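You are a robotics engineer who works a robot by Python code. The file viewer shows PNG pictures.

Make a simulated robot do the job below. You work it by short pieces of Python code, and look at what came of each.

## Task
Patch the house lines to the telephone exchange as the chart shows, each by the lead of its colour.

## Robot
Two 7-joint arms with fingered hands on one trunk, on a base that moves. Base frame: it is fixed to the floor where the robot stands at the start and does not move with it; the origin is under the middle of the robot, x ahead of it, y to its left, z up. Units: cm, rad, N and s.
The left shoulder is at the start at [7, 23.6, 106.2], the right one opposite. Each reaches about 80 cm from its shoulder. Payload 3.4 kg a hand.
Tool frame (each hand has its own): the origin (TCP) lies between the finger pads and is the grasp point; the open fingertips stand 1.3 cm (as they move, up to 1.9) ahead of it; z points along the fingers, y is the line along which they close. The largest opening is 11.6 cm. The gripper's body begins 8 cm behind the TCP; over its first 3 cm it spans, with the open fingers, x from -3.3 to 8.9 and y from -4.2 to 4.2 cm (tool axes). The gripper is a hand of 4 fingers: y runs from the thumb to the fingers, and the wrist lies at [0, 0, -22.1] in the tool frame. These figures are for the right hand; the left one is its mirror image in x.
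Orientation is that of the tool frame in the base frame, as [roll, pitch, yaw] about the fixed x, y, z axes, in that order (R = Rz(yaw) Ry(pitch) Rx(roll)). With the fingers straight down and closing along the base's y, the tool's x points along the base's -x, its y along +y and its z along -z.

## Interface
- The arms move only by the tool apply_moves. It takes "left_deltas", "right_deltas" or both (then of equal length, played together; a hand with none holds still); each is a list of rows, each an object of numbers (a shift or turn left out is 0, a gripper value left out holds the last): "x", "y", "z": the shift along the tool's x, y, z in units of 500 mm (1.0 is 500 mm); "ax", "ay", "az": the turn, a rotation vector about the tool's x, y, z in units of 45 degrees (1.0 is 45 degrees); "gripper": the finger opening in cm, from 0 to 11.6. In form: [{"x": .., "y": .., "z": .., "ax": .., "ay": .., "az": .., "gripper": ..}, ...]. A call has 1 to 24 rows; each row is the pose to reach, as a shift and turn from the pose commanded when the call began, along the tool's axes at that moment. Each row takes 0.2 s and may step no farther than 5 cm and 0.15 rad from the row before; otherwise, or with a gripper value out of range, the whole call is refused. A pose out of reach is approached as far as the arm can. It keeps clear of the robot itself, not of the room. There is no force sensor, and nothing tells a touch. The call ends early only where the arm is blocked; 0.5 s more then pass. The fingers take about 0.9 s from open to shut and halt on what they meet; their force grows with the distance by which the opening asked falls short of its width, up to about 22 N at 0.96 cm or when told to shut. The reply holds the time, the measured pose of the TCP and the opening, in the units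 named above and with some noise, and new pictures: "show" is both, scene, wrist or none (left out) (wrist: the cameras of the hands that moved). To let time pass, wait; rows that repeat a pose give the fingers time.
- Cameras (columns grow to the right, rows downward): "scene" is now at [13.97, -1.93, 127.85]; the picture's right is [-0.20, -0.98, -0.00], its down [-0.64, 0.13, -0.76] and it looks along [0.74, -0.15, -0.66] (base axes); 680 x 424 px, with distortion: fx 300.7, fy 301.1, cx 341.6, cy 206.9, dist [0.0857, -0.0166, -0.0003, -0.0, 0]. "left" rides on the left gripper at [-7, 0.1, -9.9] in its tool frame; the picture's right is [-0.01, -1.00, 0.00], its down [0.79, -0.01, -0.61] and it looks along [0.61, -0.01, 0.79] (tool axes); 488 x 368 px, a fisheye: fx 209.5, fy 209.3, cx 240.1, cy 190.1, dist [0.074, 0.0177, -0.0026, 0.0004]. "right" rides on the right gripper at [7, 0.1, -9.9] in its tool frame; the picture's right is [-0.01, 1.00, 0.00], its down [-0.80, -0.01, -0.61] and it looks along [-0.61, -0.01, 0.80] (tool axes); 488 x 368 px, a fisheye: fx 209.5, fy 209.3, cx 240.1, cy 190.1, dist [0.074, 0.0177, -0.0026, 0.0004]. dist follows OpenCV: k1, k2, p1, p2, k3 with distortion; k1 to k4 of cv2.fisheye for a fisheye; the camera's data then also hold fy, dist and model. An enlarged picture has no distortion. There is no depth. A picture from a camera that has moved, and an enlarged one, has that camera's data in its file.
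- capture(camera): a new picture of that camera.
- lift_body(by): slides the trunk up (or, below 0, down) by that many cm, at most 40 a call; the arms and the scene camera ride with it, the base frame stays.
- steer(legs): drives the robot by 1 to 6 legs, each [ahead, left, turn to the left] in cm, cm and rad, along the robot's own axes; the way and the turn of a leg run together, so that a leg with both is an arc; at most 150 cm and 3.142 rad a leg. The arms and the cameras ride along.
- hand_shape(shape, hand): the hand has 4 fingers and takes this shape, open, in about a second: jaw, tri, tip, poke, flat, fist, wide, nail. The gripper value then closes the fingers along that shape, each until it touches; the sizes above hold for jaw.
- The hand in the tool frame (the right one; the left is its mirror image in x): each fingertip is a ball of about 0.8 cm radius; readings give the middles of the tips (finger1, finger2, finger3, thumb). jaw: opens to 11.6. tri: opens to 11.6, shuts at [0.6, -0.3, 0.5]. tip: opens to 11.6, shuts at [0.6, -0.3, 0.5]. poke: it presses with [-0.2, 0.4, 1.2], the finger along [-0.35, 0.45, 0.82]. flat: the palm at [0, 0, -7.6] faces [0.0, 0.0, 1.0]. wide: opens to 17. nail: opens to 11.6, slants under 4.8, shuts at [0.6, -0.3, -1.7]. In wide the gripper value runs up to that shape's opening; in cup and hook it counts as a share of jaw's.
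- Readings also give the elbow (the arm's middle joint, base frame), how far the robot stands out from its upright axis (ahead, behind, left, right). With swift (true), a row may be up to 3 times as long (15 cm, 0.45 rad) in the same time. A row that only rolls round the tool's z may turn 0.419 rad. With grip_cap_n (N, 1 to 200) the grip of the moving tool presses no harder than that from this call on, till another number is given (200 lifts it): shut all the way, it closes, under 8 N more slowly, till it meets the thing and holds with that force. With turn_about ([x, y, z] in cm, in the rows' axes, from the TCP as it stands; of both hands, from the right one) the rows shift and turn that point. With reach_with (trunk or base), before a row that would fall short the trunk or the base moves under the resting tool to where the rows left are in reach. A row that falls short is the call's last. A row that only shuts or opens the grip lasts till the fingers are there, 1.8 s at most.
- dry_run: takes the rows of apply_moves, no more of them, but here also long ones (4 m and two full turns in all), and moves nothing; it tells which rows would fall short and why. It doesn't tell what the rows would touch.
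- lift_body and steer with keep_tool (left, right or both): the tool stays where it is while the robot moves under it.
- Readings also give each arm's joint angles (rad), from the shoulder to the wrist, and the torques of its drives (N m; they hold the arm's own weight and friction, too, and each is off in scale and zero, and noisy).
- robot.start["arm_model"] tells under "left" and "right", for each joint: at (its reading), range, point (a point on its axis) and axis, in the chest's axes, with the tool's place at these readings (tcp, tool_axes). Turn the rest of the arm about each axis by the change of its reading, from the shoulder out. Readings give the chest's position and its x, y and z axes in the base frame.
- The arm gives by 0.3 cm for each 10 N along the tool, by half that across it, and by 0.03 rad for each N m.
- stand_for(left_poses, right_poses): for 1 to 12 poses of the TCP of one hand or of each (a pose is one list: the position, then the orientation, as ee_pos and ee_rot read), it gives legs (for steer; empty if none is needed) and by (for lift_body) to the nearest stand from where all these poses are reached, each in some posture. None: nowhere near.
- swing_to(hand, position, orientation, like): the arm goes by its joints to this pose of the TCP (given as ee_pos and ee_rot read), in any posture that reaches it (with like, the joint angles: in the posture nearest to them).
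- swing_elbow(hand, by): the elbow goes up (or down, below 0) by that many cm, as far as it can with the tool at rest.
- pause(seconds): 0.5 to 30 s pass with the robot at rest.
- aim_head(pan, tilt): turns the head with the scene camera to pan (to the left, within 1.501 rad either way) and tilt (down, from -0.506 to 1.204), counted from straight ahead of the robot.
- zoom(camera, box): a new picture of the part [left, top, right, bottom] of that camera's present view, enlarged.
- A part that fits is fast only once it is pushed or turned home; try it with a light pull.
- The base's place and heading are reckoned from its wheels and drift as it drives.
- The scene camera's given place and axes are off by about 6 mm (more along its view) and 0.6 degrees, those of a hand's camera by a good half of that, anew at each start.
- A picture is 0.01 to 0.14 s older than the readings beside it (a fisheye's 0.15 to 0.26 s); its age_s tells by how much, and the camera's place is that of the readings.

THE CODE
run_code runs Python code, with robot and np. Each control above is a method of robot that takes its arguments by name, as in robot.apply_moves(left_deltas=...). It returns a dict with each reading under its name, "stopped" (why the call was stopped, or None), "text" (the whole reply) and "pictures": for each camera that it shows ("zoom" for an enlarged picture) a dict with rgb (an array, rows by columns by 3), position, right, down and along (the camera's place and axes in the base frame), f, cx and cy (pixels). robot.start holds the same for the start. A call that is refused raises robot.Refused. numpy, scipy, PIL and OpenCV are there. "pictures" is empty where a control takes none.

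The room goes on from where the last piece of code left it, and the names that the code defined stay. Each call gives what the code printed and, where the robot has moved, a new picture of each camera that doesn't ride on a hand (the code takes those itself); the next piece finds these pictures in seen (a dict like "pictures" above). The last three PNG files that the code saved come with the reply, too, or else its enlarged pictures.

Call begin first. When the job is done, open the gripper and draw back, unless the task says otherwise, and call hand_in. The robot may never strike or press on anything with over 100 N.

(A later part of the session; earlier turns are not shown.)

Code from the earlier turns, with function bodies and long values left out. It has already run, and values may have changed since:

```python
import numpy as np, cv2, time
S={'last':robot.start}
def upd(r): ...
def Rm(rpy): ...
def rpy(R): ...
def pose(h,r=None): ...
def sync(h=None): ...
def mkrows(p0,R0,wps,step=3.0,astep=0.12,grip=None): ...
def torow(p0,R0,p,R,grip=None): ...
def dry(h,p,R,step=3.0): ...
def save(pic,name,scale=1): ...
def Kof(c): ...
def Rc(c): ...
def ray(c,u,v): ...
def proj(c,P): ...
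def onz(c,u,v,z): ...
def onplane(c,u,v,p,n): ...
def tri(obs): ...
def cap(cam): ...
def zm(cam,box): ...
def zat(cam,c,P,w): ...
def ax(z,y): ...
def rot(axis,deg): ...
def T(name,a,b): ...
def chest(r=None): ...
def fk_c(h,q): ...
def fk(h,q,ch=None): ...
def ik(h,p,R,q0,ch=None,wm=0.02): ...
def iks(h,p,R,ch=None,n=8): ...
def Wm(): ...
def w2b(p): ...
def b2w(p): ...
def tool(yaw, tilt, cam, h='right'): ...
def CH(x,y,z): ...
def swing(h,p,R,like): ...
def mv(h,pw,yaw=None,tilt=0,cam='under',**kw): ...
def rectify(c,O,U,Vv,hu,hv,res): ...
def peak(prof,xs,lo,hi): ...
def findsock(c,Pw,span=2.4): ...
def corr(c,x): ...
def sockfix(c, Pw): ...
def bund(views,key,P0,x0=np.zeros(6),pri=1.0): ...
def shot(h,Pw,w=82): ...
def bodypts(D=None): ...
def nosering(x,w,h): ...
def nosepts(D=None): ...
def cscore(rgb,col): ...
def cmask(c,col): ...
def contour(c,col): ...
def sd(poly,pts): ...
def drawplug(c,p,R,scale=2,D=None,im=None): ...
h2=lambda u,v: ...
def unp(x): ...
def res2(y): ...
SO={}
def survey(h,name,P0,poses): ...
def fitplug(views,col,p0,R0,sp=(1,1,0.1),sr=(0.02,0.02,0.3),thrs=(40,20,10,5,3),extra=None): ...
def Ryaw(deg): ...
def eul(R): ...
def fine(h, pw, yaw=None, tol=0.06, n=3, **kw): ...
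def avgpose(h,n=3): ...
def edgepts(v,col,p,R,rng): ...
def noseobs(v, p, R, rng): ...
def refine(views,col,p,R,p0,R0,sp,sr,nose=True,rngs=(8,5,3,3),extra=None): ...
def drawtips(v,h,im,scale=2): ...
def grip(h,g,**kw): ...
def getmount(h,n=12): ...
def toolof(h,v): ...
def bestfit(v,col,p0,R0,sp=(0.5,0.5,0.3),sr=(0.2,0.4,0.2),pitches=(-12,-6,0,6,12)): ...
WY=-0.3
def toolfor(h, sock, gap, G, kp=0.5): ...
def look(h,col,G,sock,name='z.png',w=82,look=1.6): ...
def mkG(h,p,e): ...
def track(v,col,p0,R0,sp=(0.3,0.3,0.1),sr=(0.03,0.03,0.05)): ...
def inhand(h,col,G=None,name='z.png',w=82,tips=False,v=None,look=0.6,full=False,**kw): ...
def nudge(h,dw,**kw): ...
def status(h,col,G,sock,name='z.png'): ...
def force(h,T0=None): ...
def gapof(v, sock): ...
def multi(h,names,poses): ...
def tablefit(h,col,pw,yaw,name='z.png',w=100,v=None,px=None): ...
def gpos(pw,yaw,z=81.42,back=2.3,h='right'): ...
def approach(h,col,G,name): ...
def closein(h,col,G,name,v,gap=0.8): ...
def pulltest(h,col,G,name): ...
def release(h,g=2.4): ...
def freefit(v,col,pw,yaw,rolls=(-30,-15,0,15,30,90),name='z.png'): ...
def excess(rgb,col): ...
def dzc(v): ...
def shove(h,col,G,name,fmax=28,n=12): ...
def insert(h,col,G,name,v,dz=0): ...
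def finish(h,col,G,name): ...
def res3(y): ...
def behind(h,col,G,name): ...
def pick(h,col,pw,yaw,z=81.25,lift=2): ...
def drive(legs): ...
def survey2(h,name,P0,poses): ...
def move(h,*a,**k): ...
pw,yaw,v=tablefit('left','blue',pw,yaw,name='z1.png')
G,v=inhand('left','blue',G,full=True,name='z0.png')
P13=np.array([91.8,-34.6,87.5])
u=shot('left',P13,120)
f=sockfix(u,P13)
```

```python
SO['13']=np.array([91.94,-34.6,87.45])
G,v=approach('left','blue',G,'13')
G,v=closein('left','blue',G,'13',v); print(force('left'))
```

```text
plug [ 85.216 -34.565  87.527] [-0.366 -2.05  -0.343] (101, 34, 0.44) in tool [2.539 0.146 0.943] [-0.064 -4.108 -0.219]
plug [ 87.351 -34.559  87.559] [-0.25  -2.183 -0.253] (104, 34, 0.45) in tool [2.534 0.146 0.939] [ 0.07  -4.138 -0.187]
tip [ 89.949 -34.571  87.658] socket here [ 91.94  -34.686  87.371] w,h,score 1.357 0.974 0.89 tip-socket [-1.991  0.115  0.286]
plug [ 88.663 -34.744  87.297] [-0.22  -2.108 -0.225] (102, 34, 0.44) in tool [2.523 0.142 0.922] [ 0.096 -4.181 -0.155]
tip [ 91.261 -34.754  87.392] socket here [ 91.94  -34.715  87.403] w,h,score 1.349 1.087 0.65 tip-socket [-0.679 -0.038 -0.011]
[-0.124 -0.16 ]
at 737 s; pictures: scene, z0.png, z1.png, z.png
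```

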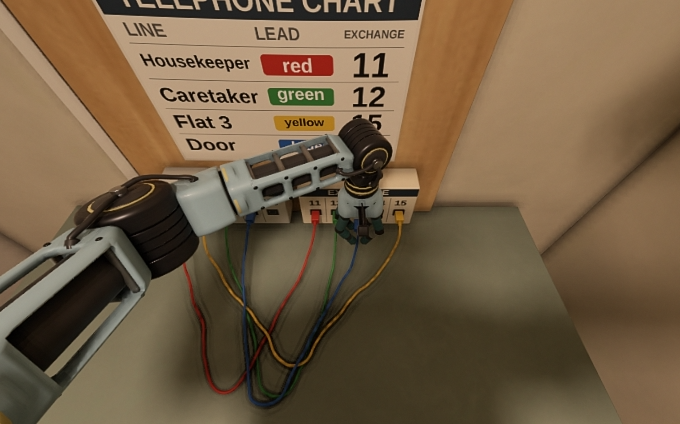

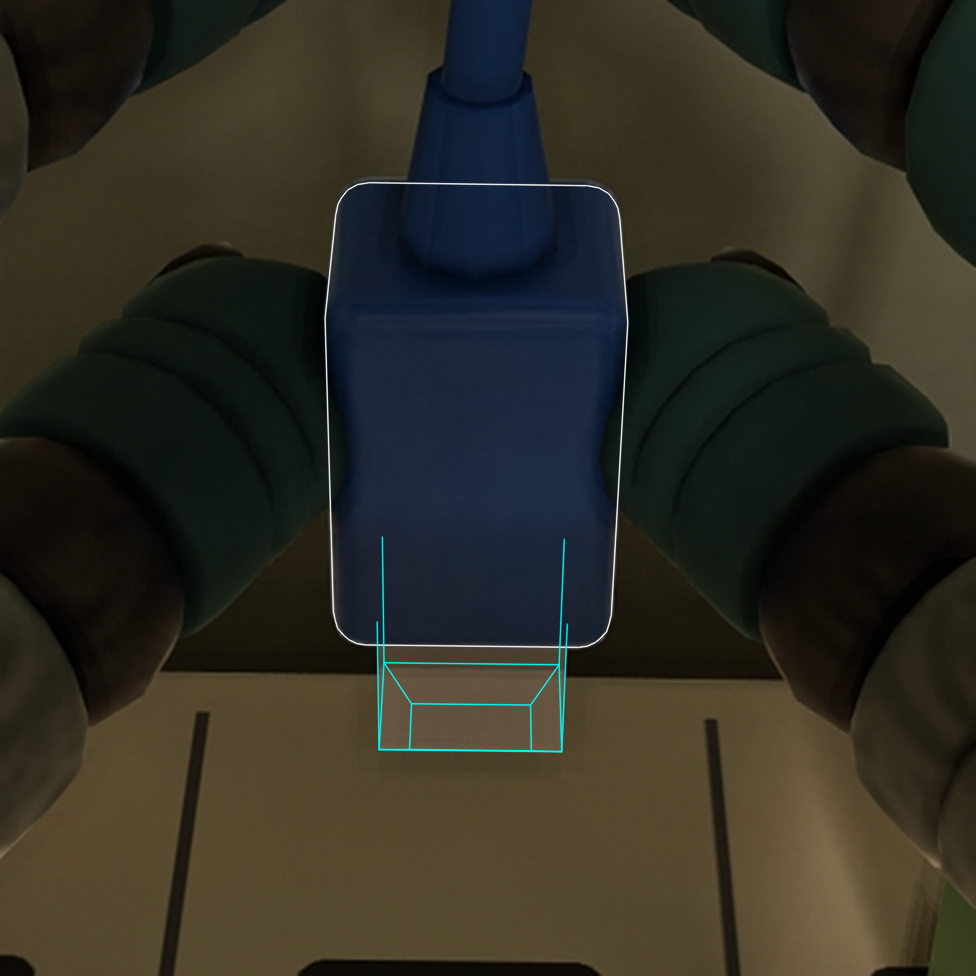

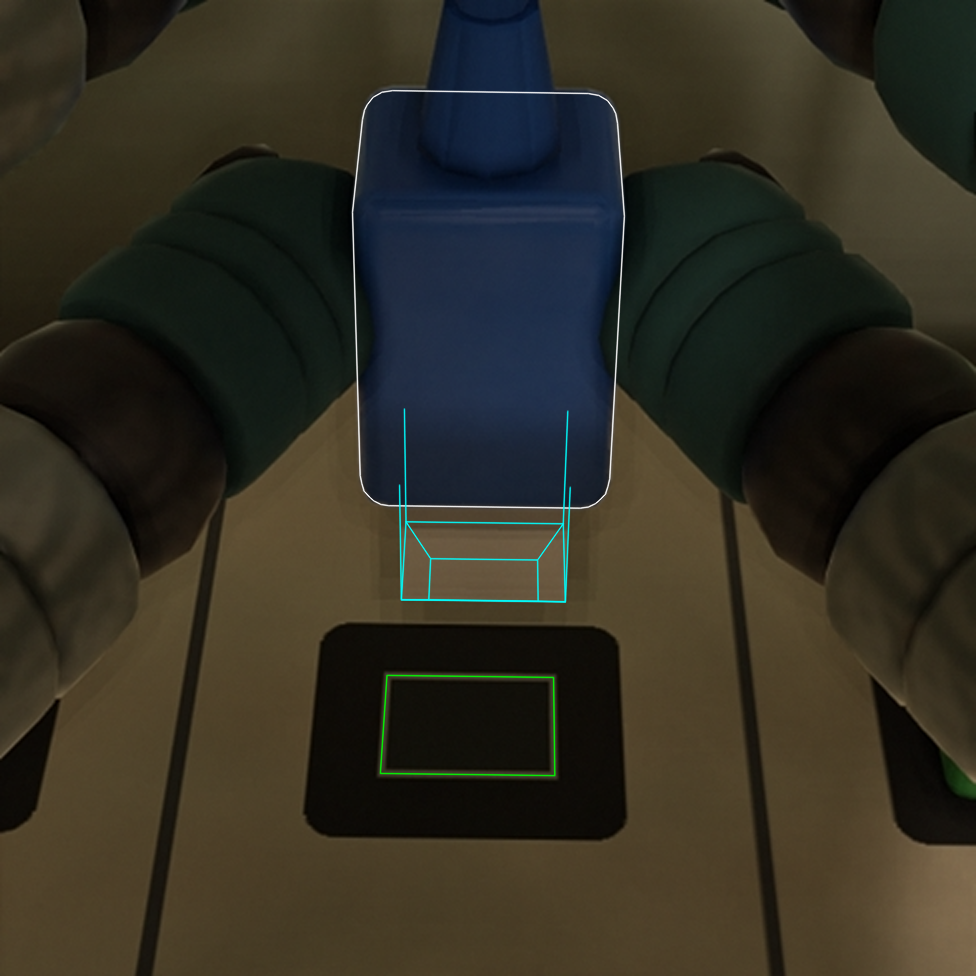

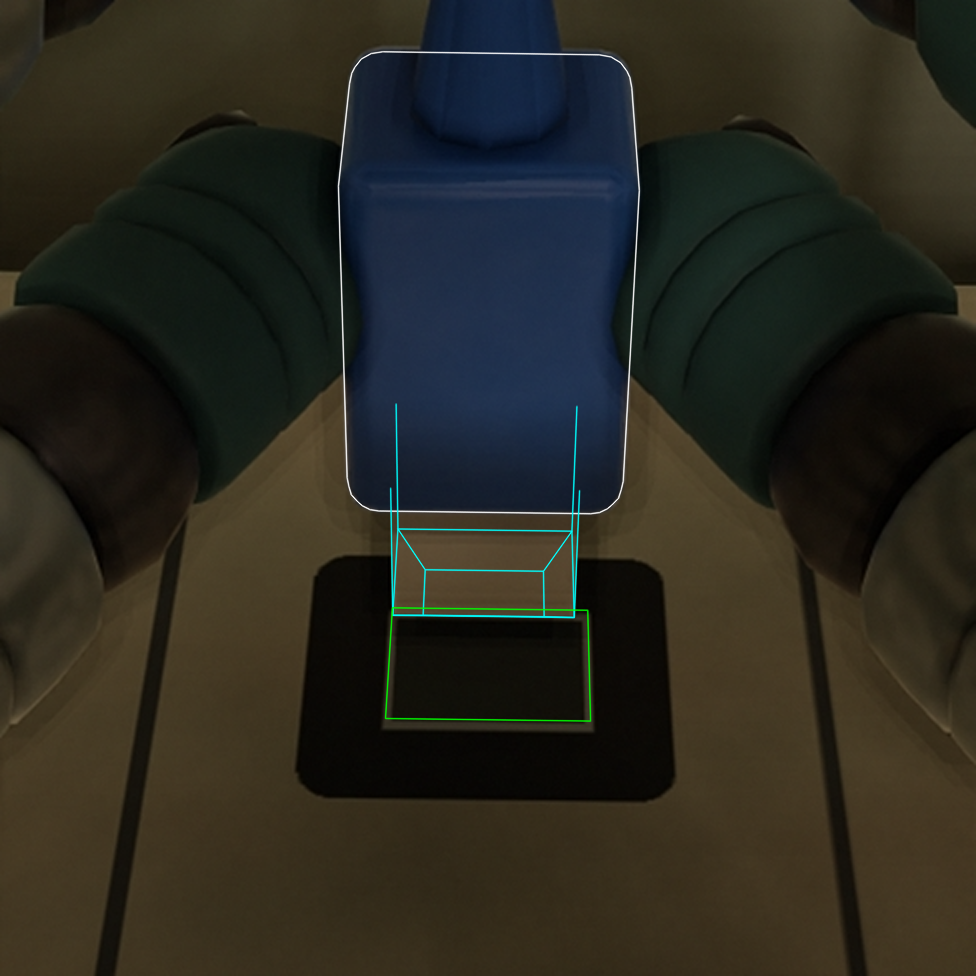

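```python
G,v,ok=insert('left','blue',G,'13',v,dz=0.0); print(ok)
if not ok and v.get('gap',9)<0.6: G,v,ok=finish('left','blue',G,'13')
if ok: G,v,g=pulltest('left','blue',G,'13')
```

```text
F0 [-0.124 -0.16 ]
0.5 in [ 1.073 -0.564]
plug [ 90.065 -34.626  87.217] [-0.256 -2.747 -0.281] (103, 15, 0.46) in tool [2.508 0.147 0.97 ] [ 0.058 -4.84  -0.098]
   F [ 3.921 -0.3  ] gap 0.92
plug [ 90.28  -34.665  87.305] [-0.304 -2.749 -0.301] (103, 7, 0.5) in tool [2.518 0.147 0.987] [-0.048 -4.803 -0.241]
   F [ 2.968 -0.122] gap 0.655
plug [ 90.273 -34.711  87.185] [-0.35  -5.31  -0.262] (104, 21, 0.57) in tool [2.515 0.143 1.028] [-0.039 -7.545 -0.141]
   F [ 6.247 -0.482] gap 0.476
plug [ 90.358 -34.624  87.148] [-0.28  -3.344 -0.113] (104, 17, 0.51) in tool [2.504 0.144 1.021] [-0.009 -5.611  0.075]
   F [ 8.248 -0.274] gap 0.443
plug [ 90.401 -34.75   87.311] [-0.231 -0.466 -0.414] (104, 16, 0.51) in tool [2.463 0.146 0.982] [ 0.122 -2.783 -0.283]
   F [10.476 -0.206] gap 0.409
plug [ 90.671 -34.845  87.223] [-0.294 -1.414 -0.26 ] (103, 0, 0.49) in tool [2.473 0.145 0.978] [ 0.034 -3.677 -0.041]
   F [11.713 -1.129] gap 0.175
plug [ 90.777 -34.574  87.258] [-0.357 -1.443 -0.576] (103, 0, 0.45) in tool [2.476 0.149 0.99 ] [-0.007 -3.599 -0.347]
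   F [8.657 0.177] gap -0.002
plug [ 90.781 -34.577  87.258] [-0.443 -1.474 -0.378] (104, 0, 0.46) in tool [2.451 0.152 0.994] [-0.089 -3.734 -0.131]
   F [11.913  0.584] gap -0.018
plug [ 90.737 -34.632  87.291] [-0.335 -1.481 -0.3  ] (104, 0, 0.44) in tool [2.423 0.14  0.989] [-0.127 -3.828 -0.082]
   F [15.489 -0.586] gap -0.019
True
plug [ 90.975 -34.637  87.146] [-0.391 -1.939 -0.511] (103, 0, 0.47) in tool [2.574 0.161 1.01 ] [-0.081 -3.833 -0.452]
pull [-5.042  1.986] gap -0.005
rest [-2.227  0.519]
at 755 s; pictures: scene, z.png
```

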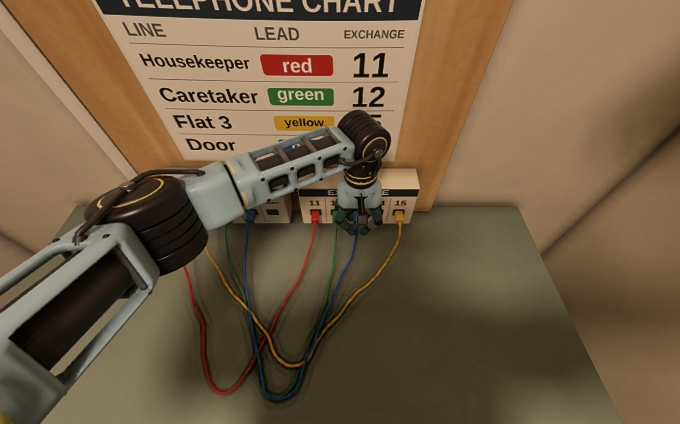

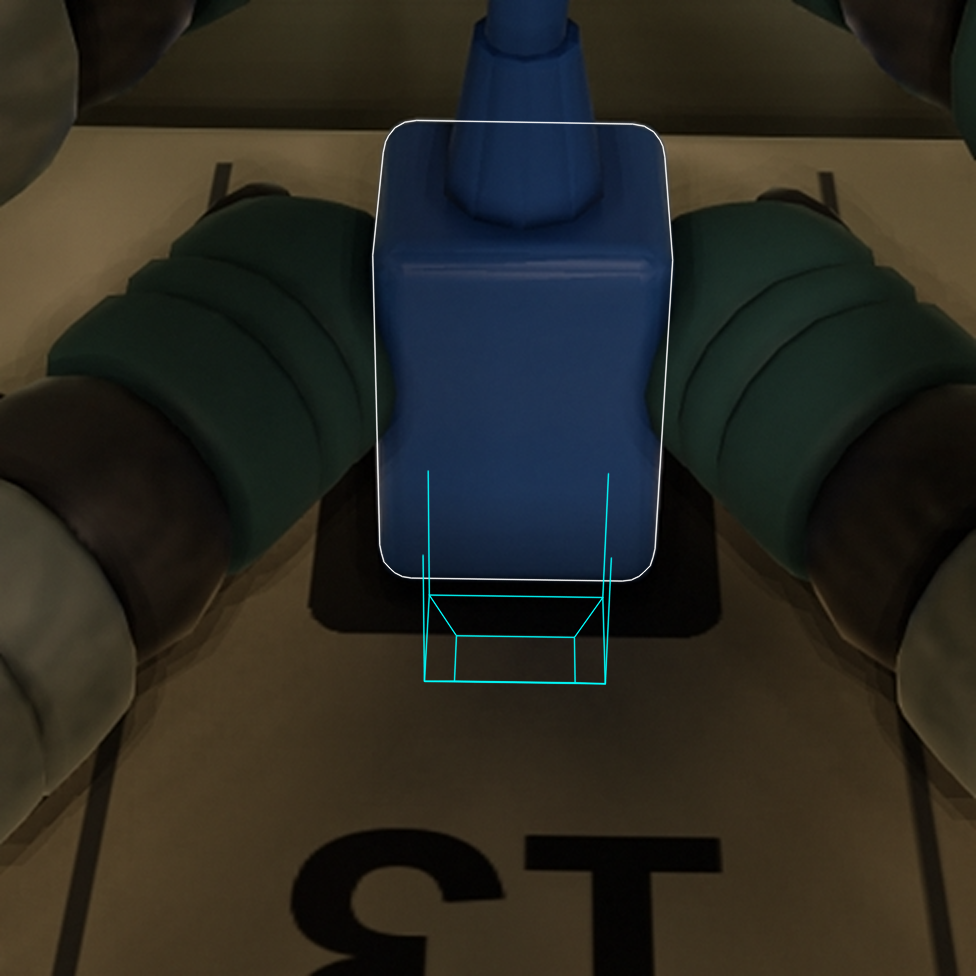

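```python
nudge('left',[0.15,0,0],step=0.1)
release('left',2.6)
chk=[('15','yellow',-43.8,91.9),('13','blue',-34.6,91.9),('12','green',-30.0,91.9),('11','red',-25.4,91.9),('DO','blue',-11.3,92.0),('CT','green',-6.7,92.0),('F3','yellow',-2.1,92.0),('HK','red',2.5,92.05)]
ims=[]
grip('left',6)
for n,col,yy,xx in chk:
    if n=='15': mv('left',[85,-38,95],-5)
    mv('left',[85.5,yy,93],-2)
    s_=np.array([xx,yy,87.45]); u=shot('left',s_-[1,0,0],82)
    p0=w2b(s_-[1.3,0,0]); R0=Ryaw(WY)
    p,R,k=fitplug([u],col,p0,R0,sp=(0.5,0.5,0.05),sr=(0.01,0.01,0.02),thrs=(40,20,8))
    p,R,k=refine([u],col,p,R,p0,R0,(0.5,0.5,0.1),(0.01,0.005,0.02),nose=False)
    u['plug']=(p,R); s_[1]=b2w(p)[1]
    print(n,col,b2w(p),k,'gap',gapof(u,s_)); ims.append(cv2.resize(np.clip(u['rgb']*1.5,0,255).astype(np.uint8),(360,360))[::-1,::-1])
ims=ims[::-1]
save(np.vstack([np.hstack(ims[:4]),np.hstack(ims[4:])]),'z.png')
```

```text
width 2.35 [[-1.85, 2.21, 0.48], [1.89, 1.33, 0.3], [1.9, -1.43, 0.14], [-1.86, -2.08, 0.5]]
[[-1.85, 2.21, 0.48], [1.93, 1.61, 0.29], [1.93, -1.66, 0.46], [-1.86, -2.08, 0.5]]
width 5.94 [[-1.88, 3.61, 0.54], [1.92, 3.77, 0.5], [1.83, -3.84, 0.44], [-1.95, -3.87, 0.41]]
left [ 85.041 -37.991  95.17 ] err [0.041 0.009 0.17 ] q [ 1.32 -0.01 -1.36  1.27 -1.89  1.7   2.71] g 5.94 
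left [ 85.454 -43.668  93.15 ] err [-0.046  0.132  0.15 ] q [ 1.32 -0.26 -1.39  0.93 -1.92  1.62  2.69] g 5.95 
15 yellow [ 90.7   -43.847  87.338] (120, 0, 0.22) gap 0.014
left [ 85.578 -34.591  93.23 ] err [0.078 0.009 0.23 ] q [ 1.28  0.1  -1.38  1.36 -1.9   1.66  2.74] g 5.95 
13 blue [ 90.933 -34.721  87.275] (120, 0, 0.34) gap 0.011
left [ 85.478 -30.049  93.32 ] err [-0.022 -0.049  0.32 ] q [ 1.26  0.26 -1.36  1.5  -1.88  1.67  2.72] g 5.95 
12 green [ 90.721 -30.178  87.22 ] (120, 0, 0.33) gap 0.029
left [ 85.582 -25.426  93.18 ] err [ 0.082 -0.026  0.18 ] q [ 1.25  0.42 -1.34  1.62 -1.87  1.67  2.68] g 5.95 
11 red [ 90.859 -25.465  87.217] (121, 0, 0.3) gap 0.027
left [ 85.439 -11.14   93.16 ] err [-0.061  0.16   0.16 ] q [ 1.19  0.83 -1.28  1.8  -1.82  1.63  2.45] g 5.95 
DO blue [ 90.887 -11.207  87.259] (120, 0, 0.31) gap 0.031
left [85.539 -6.779 93.11 ] err [ 0.039 -0.079  0.11 ] q [ 1.18  0.95 -1.26  1.81 -1.8   1.61  2.35] g 5.95 
CT green [91.007 -6.712 87.207] (121, 0, 0.32) gap 0.02
left [85.385 -2.091 93.16 ] err [-0.115  0.009  0.16 ] q [ 1.16  1.06 -1.24  1.79 -1.78  1.59  2.23] g 5.95 
F3 yellow [90.95  -2.229 87.213] (121, 0, 0.27) gap 0.032
left [85.644  2.487 93.15 ] err [ 0.144 -0.013  0.15 ] q [ 1.14  1.14 -1.22  1.75 -1.75  1.56  2.1 ] g 5.95 
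HK red [90.925  2.431 87.296] (121, 0, 0.27) gap 0.067
at 778 s; pictures: scene, z.png
```

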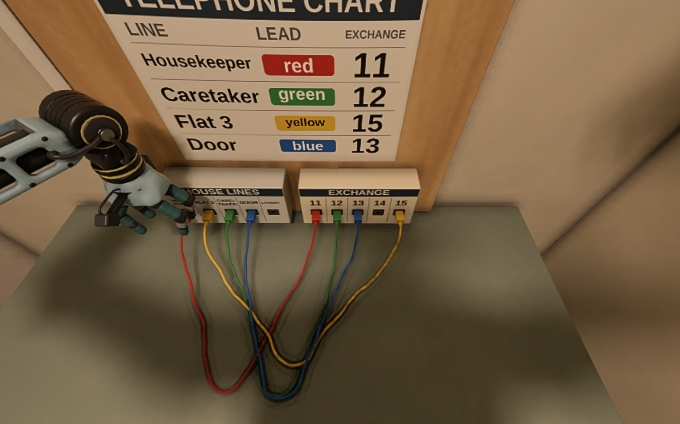

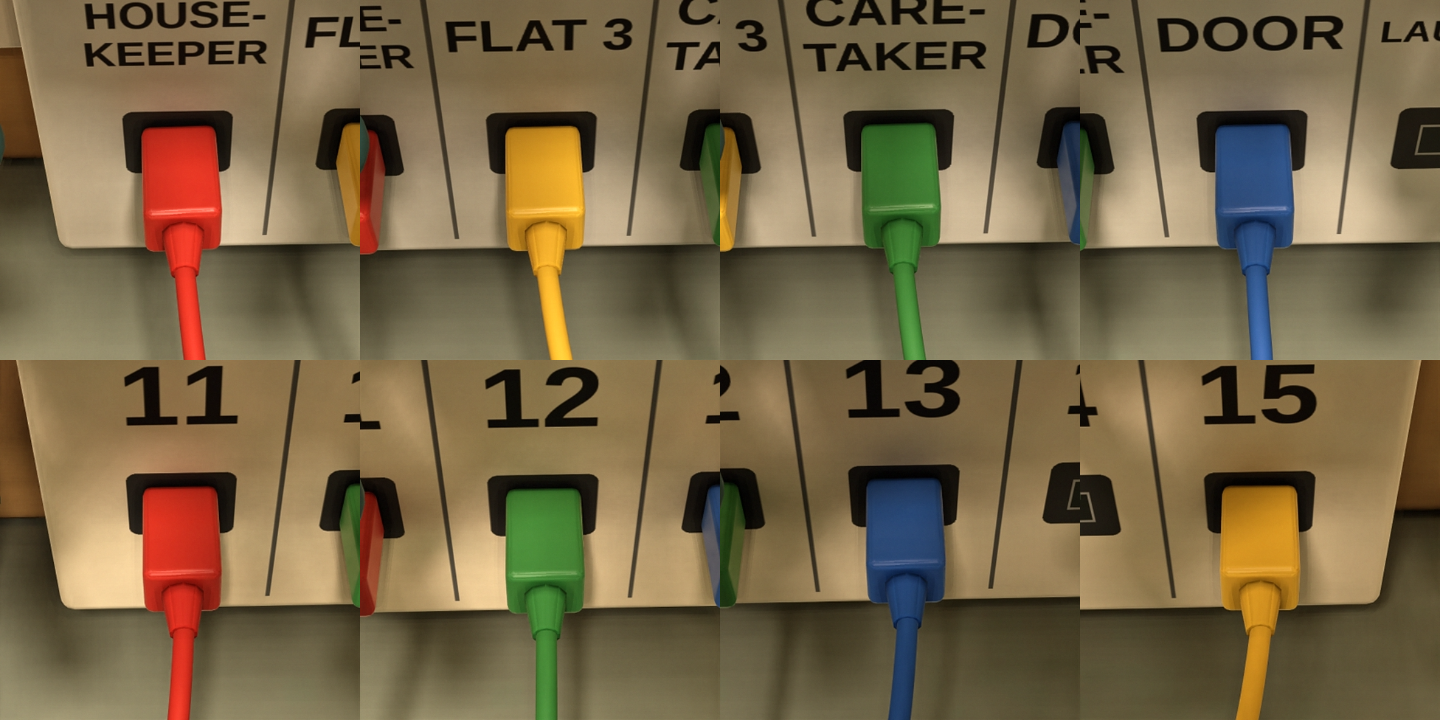

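```python
SO['HK']=np.array([92.2,2.43,87.3])
grip('left',2.6)
mv('left',[86.6,2.58,90.5],-0.3,step=1)
mv('left',[86.6,2.58,87.95],-0.3,step=0.6)
G=mkG('left',[4.25,0.15,0.7],[0,0,0])
pt,Rt=pose('left'); u=shot('left',SO['HK']-[1.3,0,0],90); pt,Rt=toolof('left',u)
p0=pt+Rt@G[0]; R0=Ryaw(WY)
p,R,k=fitplug([u],'red',p0,R0,sp=(0.5,0.5,0.05),sr=(0.01,0.01,0.02),thrs=(40,20,8))
p,R,k=refine([u],'red',p,R,p0,R0,(0.5,0.5,0.1),(0.01,0.005,0.02),nose=False); u['plug']=(p,R)
G=(Rt.T@(p-pt),Rt.T@R); print(G[0],k,'gap',gapof(u,SO['HK']))
G,v=behind('left','red',G,'HK'); print('gap',gapof(v,SO['HK']),force('left'))
```

```text
width 2.62 [[-1.93, 1.99, 0.26], [1.88, 2.12, 0.39], [1.82, -2.1, 0.39], [-1.9, -2.17, 0.51]]
left [86.464  2.629 90.61 ] err [-0.136  0.049  0.11 ] q [ 1.11  1.1  -1.24  1.68 -1.78  1.51  2.11] g 2.62 
left [86.7    2.773 88.02 ] err [0.1   0.193 0.07 ] q [ 1.07  1.08 -1.25  1.65 -1.81  1.46  2.1 ] g 2.62 
[4.42  0.194 0.837] (119, 0, 0.29) gap 0.06
plug [91.004  2.445 87.305] [-0.194 -0.868  0.946] (119, 0, 0.25) in tool [4.013 0.112 0.693] [-0.27  -0.796  1.231]
gap 0.049 [-0.032  0.124]
at 784 s; pictures: scene, z1.png
```

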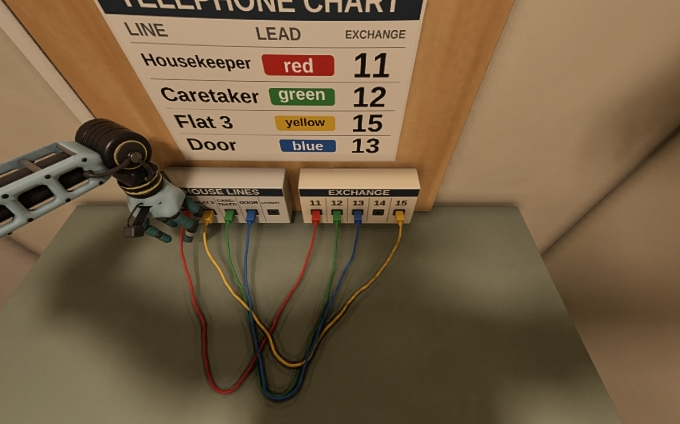

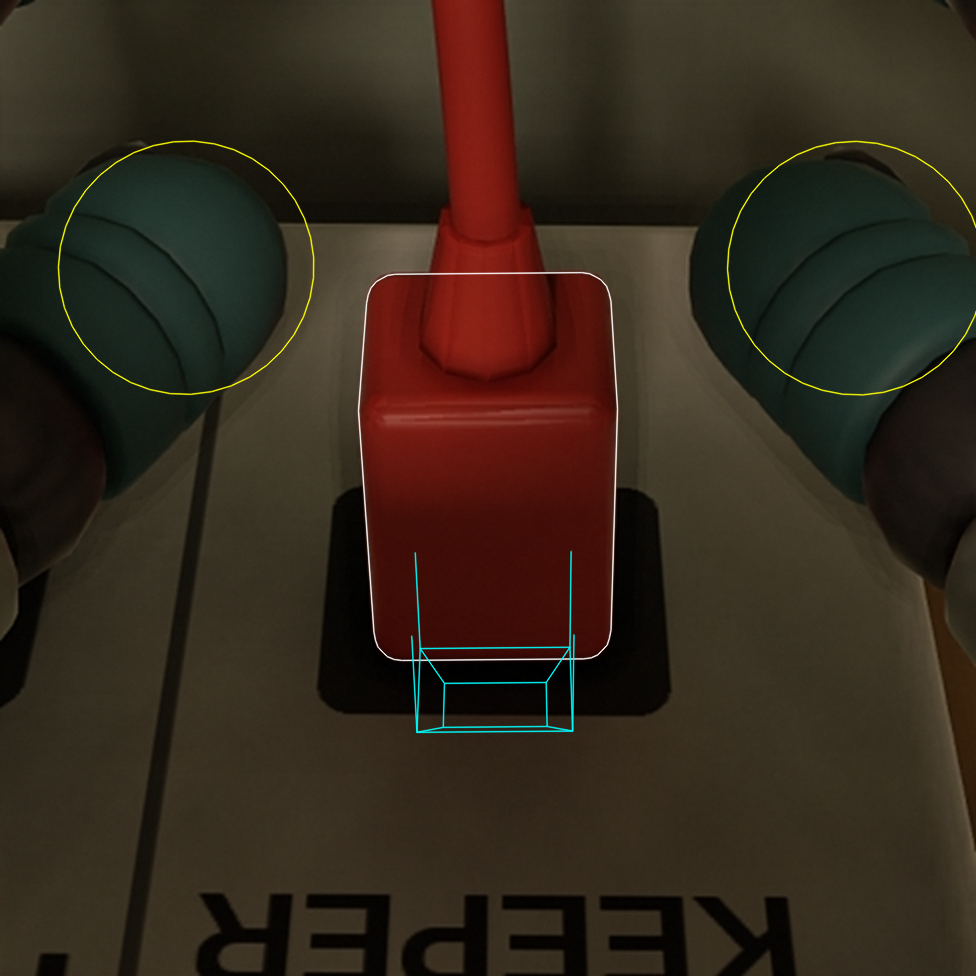

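```python
S['F0']=force('left'); grip('left',0.3)
G,v,ok=shove('left','red',G,'HK',fmax=16,n=7); print(ok)
F=force('left')-S['F0']; nudge('left',[-max(F[0]-2,0)/26,0,0],step=0.12); print(force('left'))
grip('left',2.6); upd(robot.pause(seconds=1.0))
G,v=inhand('left','red',G,look=0.3,name='z0.png'); print('gap',gapof(v,SO['HK']))
nudge('left',[-0.3,0,2.5],step=0.5); nudge('left',[-3,0,5],step=1.5)
mv('left',[76,8,106],-20,grip=11.6); grip('right',11.6)
r=drive([[-14,8,0]])
upd(robot.pause(seconds=3))
r=upd(robot.aim_head(pan=0.0,tilt=0.7)); sc=r['pictures']['scene']
u,v_=proj(sc,w2b([90,-20,88]))[0]
save(zm('scene',[u-125,v_-70,u+125,v_+86]),'z.png',1.6)
```

```text
width 0.24 [[-1.88, 0.92, 0.48], [1.86, 1.04, 0.53], [1.91, -0.99, 0.54], [-1.93, -0.95, 0.45]]
plug [91.026  2.497 87.27 ] [-0.423 -1.504 -0.107] (87, 0, 0.33) in tool [4.088 0.106 0.729] [-0.521 -1.536  0.15 ]
   F [ 5.658 -0.256] gap 0.068
plug [90.98   2.521 87.215] [-0.594 -1.877 -0.36 ] (87, 0, 0.34) in tool [4.06  0.132 0.689] [-0.681 -2.033 -0.105]
   F [11.194 -0.489] gap 0.056
plug [91.049  2.546 87.314] [-0.317 -2.415 -0.42 ] (83, 0, 0.28) in tool [4.009 0.118 0.711] [-0.41  -2.516 -0.164]
   F [14.008  0.178] gap 0.012
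True
[ 5.265 -1.556]
width 2.56 [[-1.86, 2.08, 0.5], [1.9, 2.18, 0.39], [1.92, -2.14, 0.54], [-1.91, -2.14, 0.51]]
plug [90.982  2.358 87.289] [-0.578 -1.866 -0.459] (119, 0, 0.26) in tool [3.987 0.06  0.692] [-0.612 -1.834 -0.065]
gap 0.01
left [ 75.841   8.096 106.13 ] err [-0.159  0.096  0.13 ] q [ 1.25  1.56 -1.    2.06 -1.46  1.78  1.74] g 11.54 
width 11.53 [[1.88, 6.75, 0.39], [-1.92, 6.68, 0.5], [-1.89, -6.68, 0.5], [1.86, -6.62, 0.58]]
stopped None base [ 24.654 -23.096 120.92 ] [21.66, -25.36, -0.094] [42.7, 26.3, 57.2, 44.9] left [ 61.959  16.032 106.08 ]
at 808 s; pictures: scene, z0.png, z.png
```

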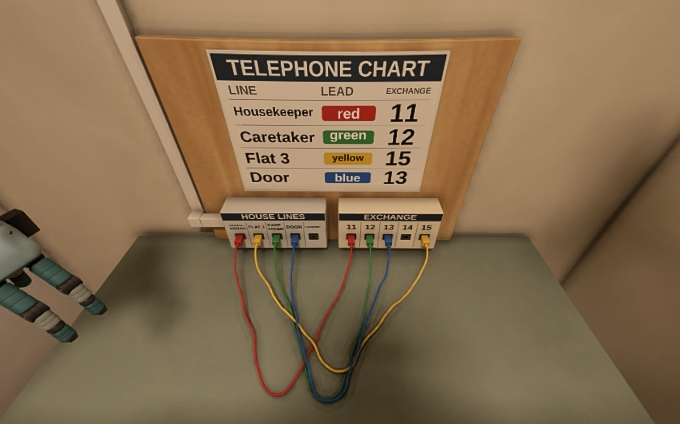

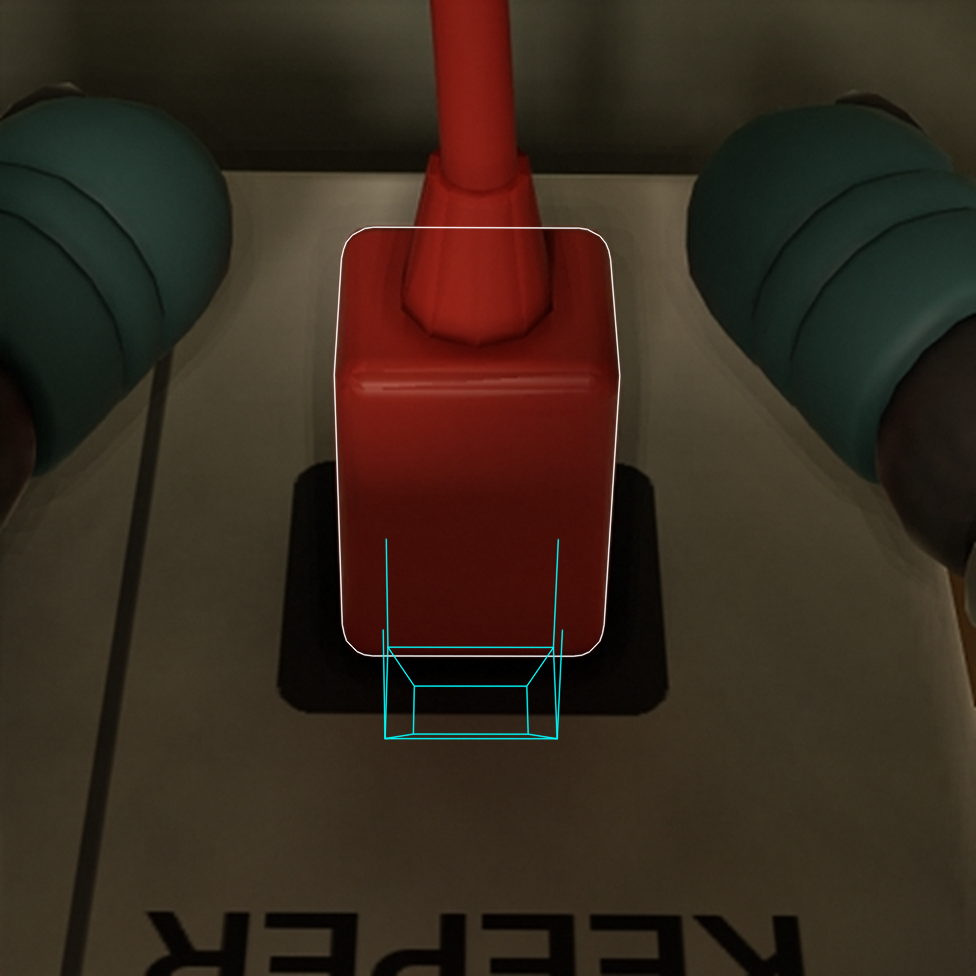

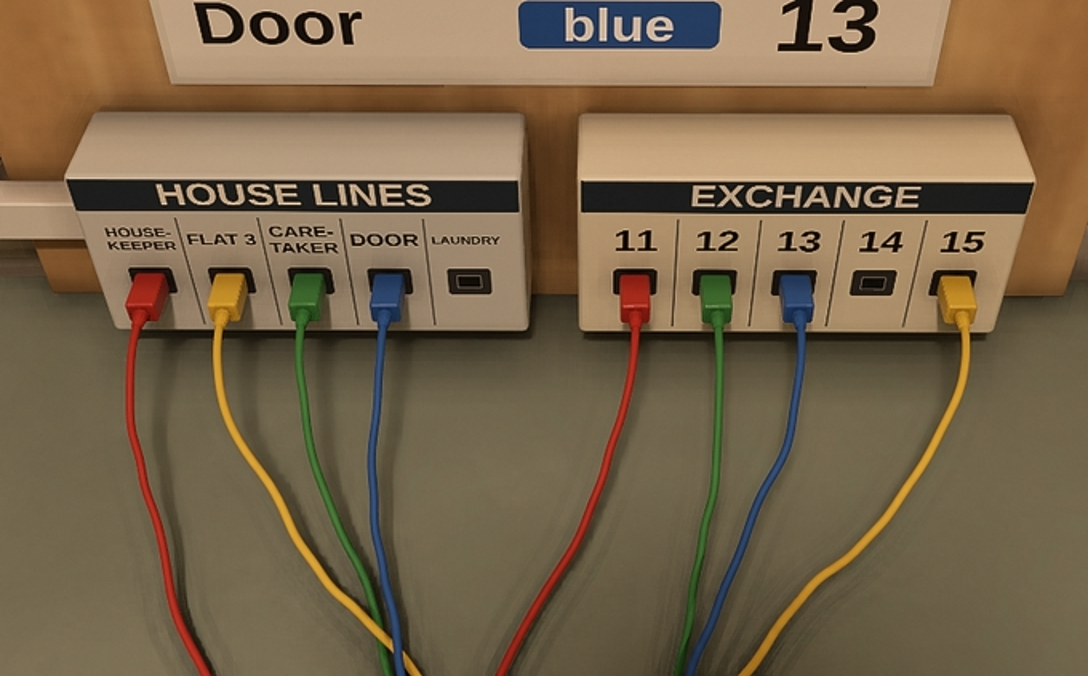

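Request:
hand_in()

```text
Handed in.
```

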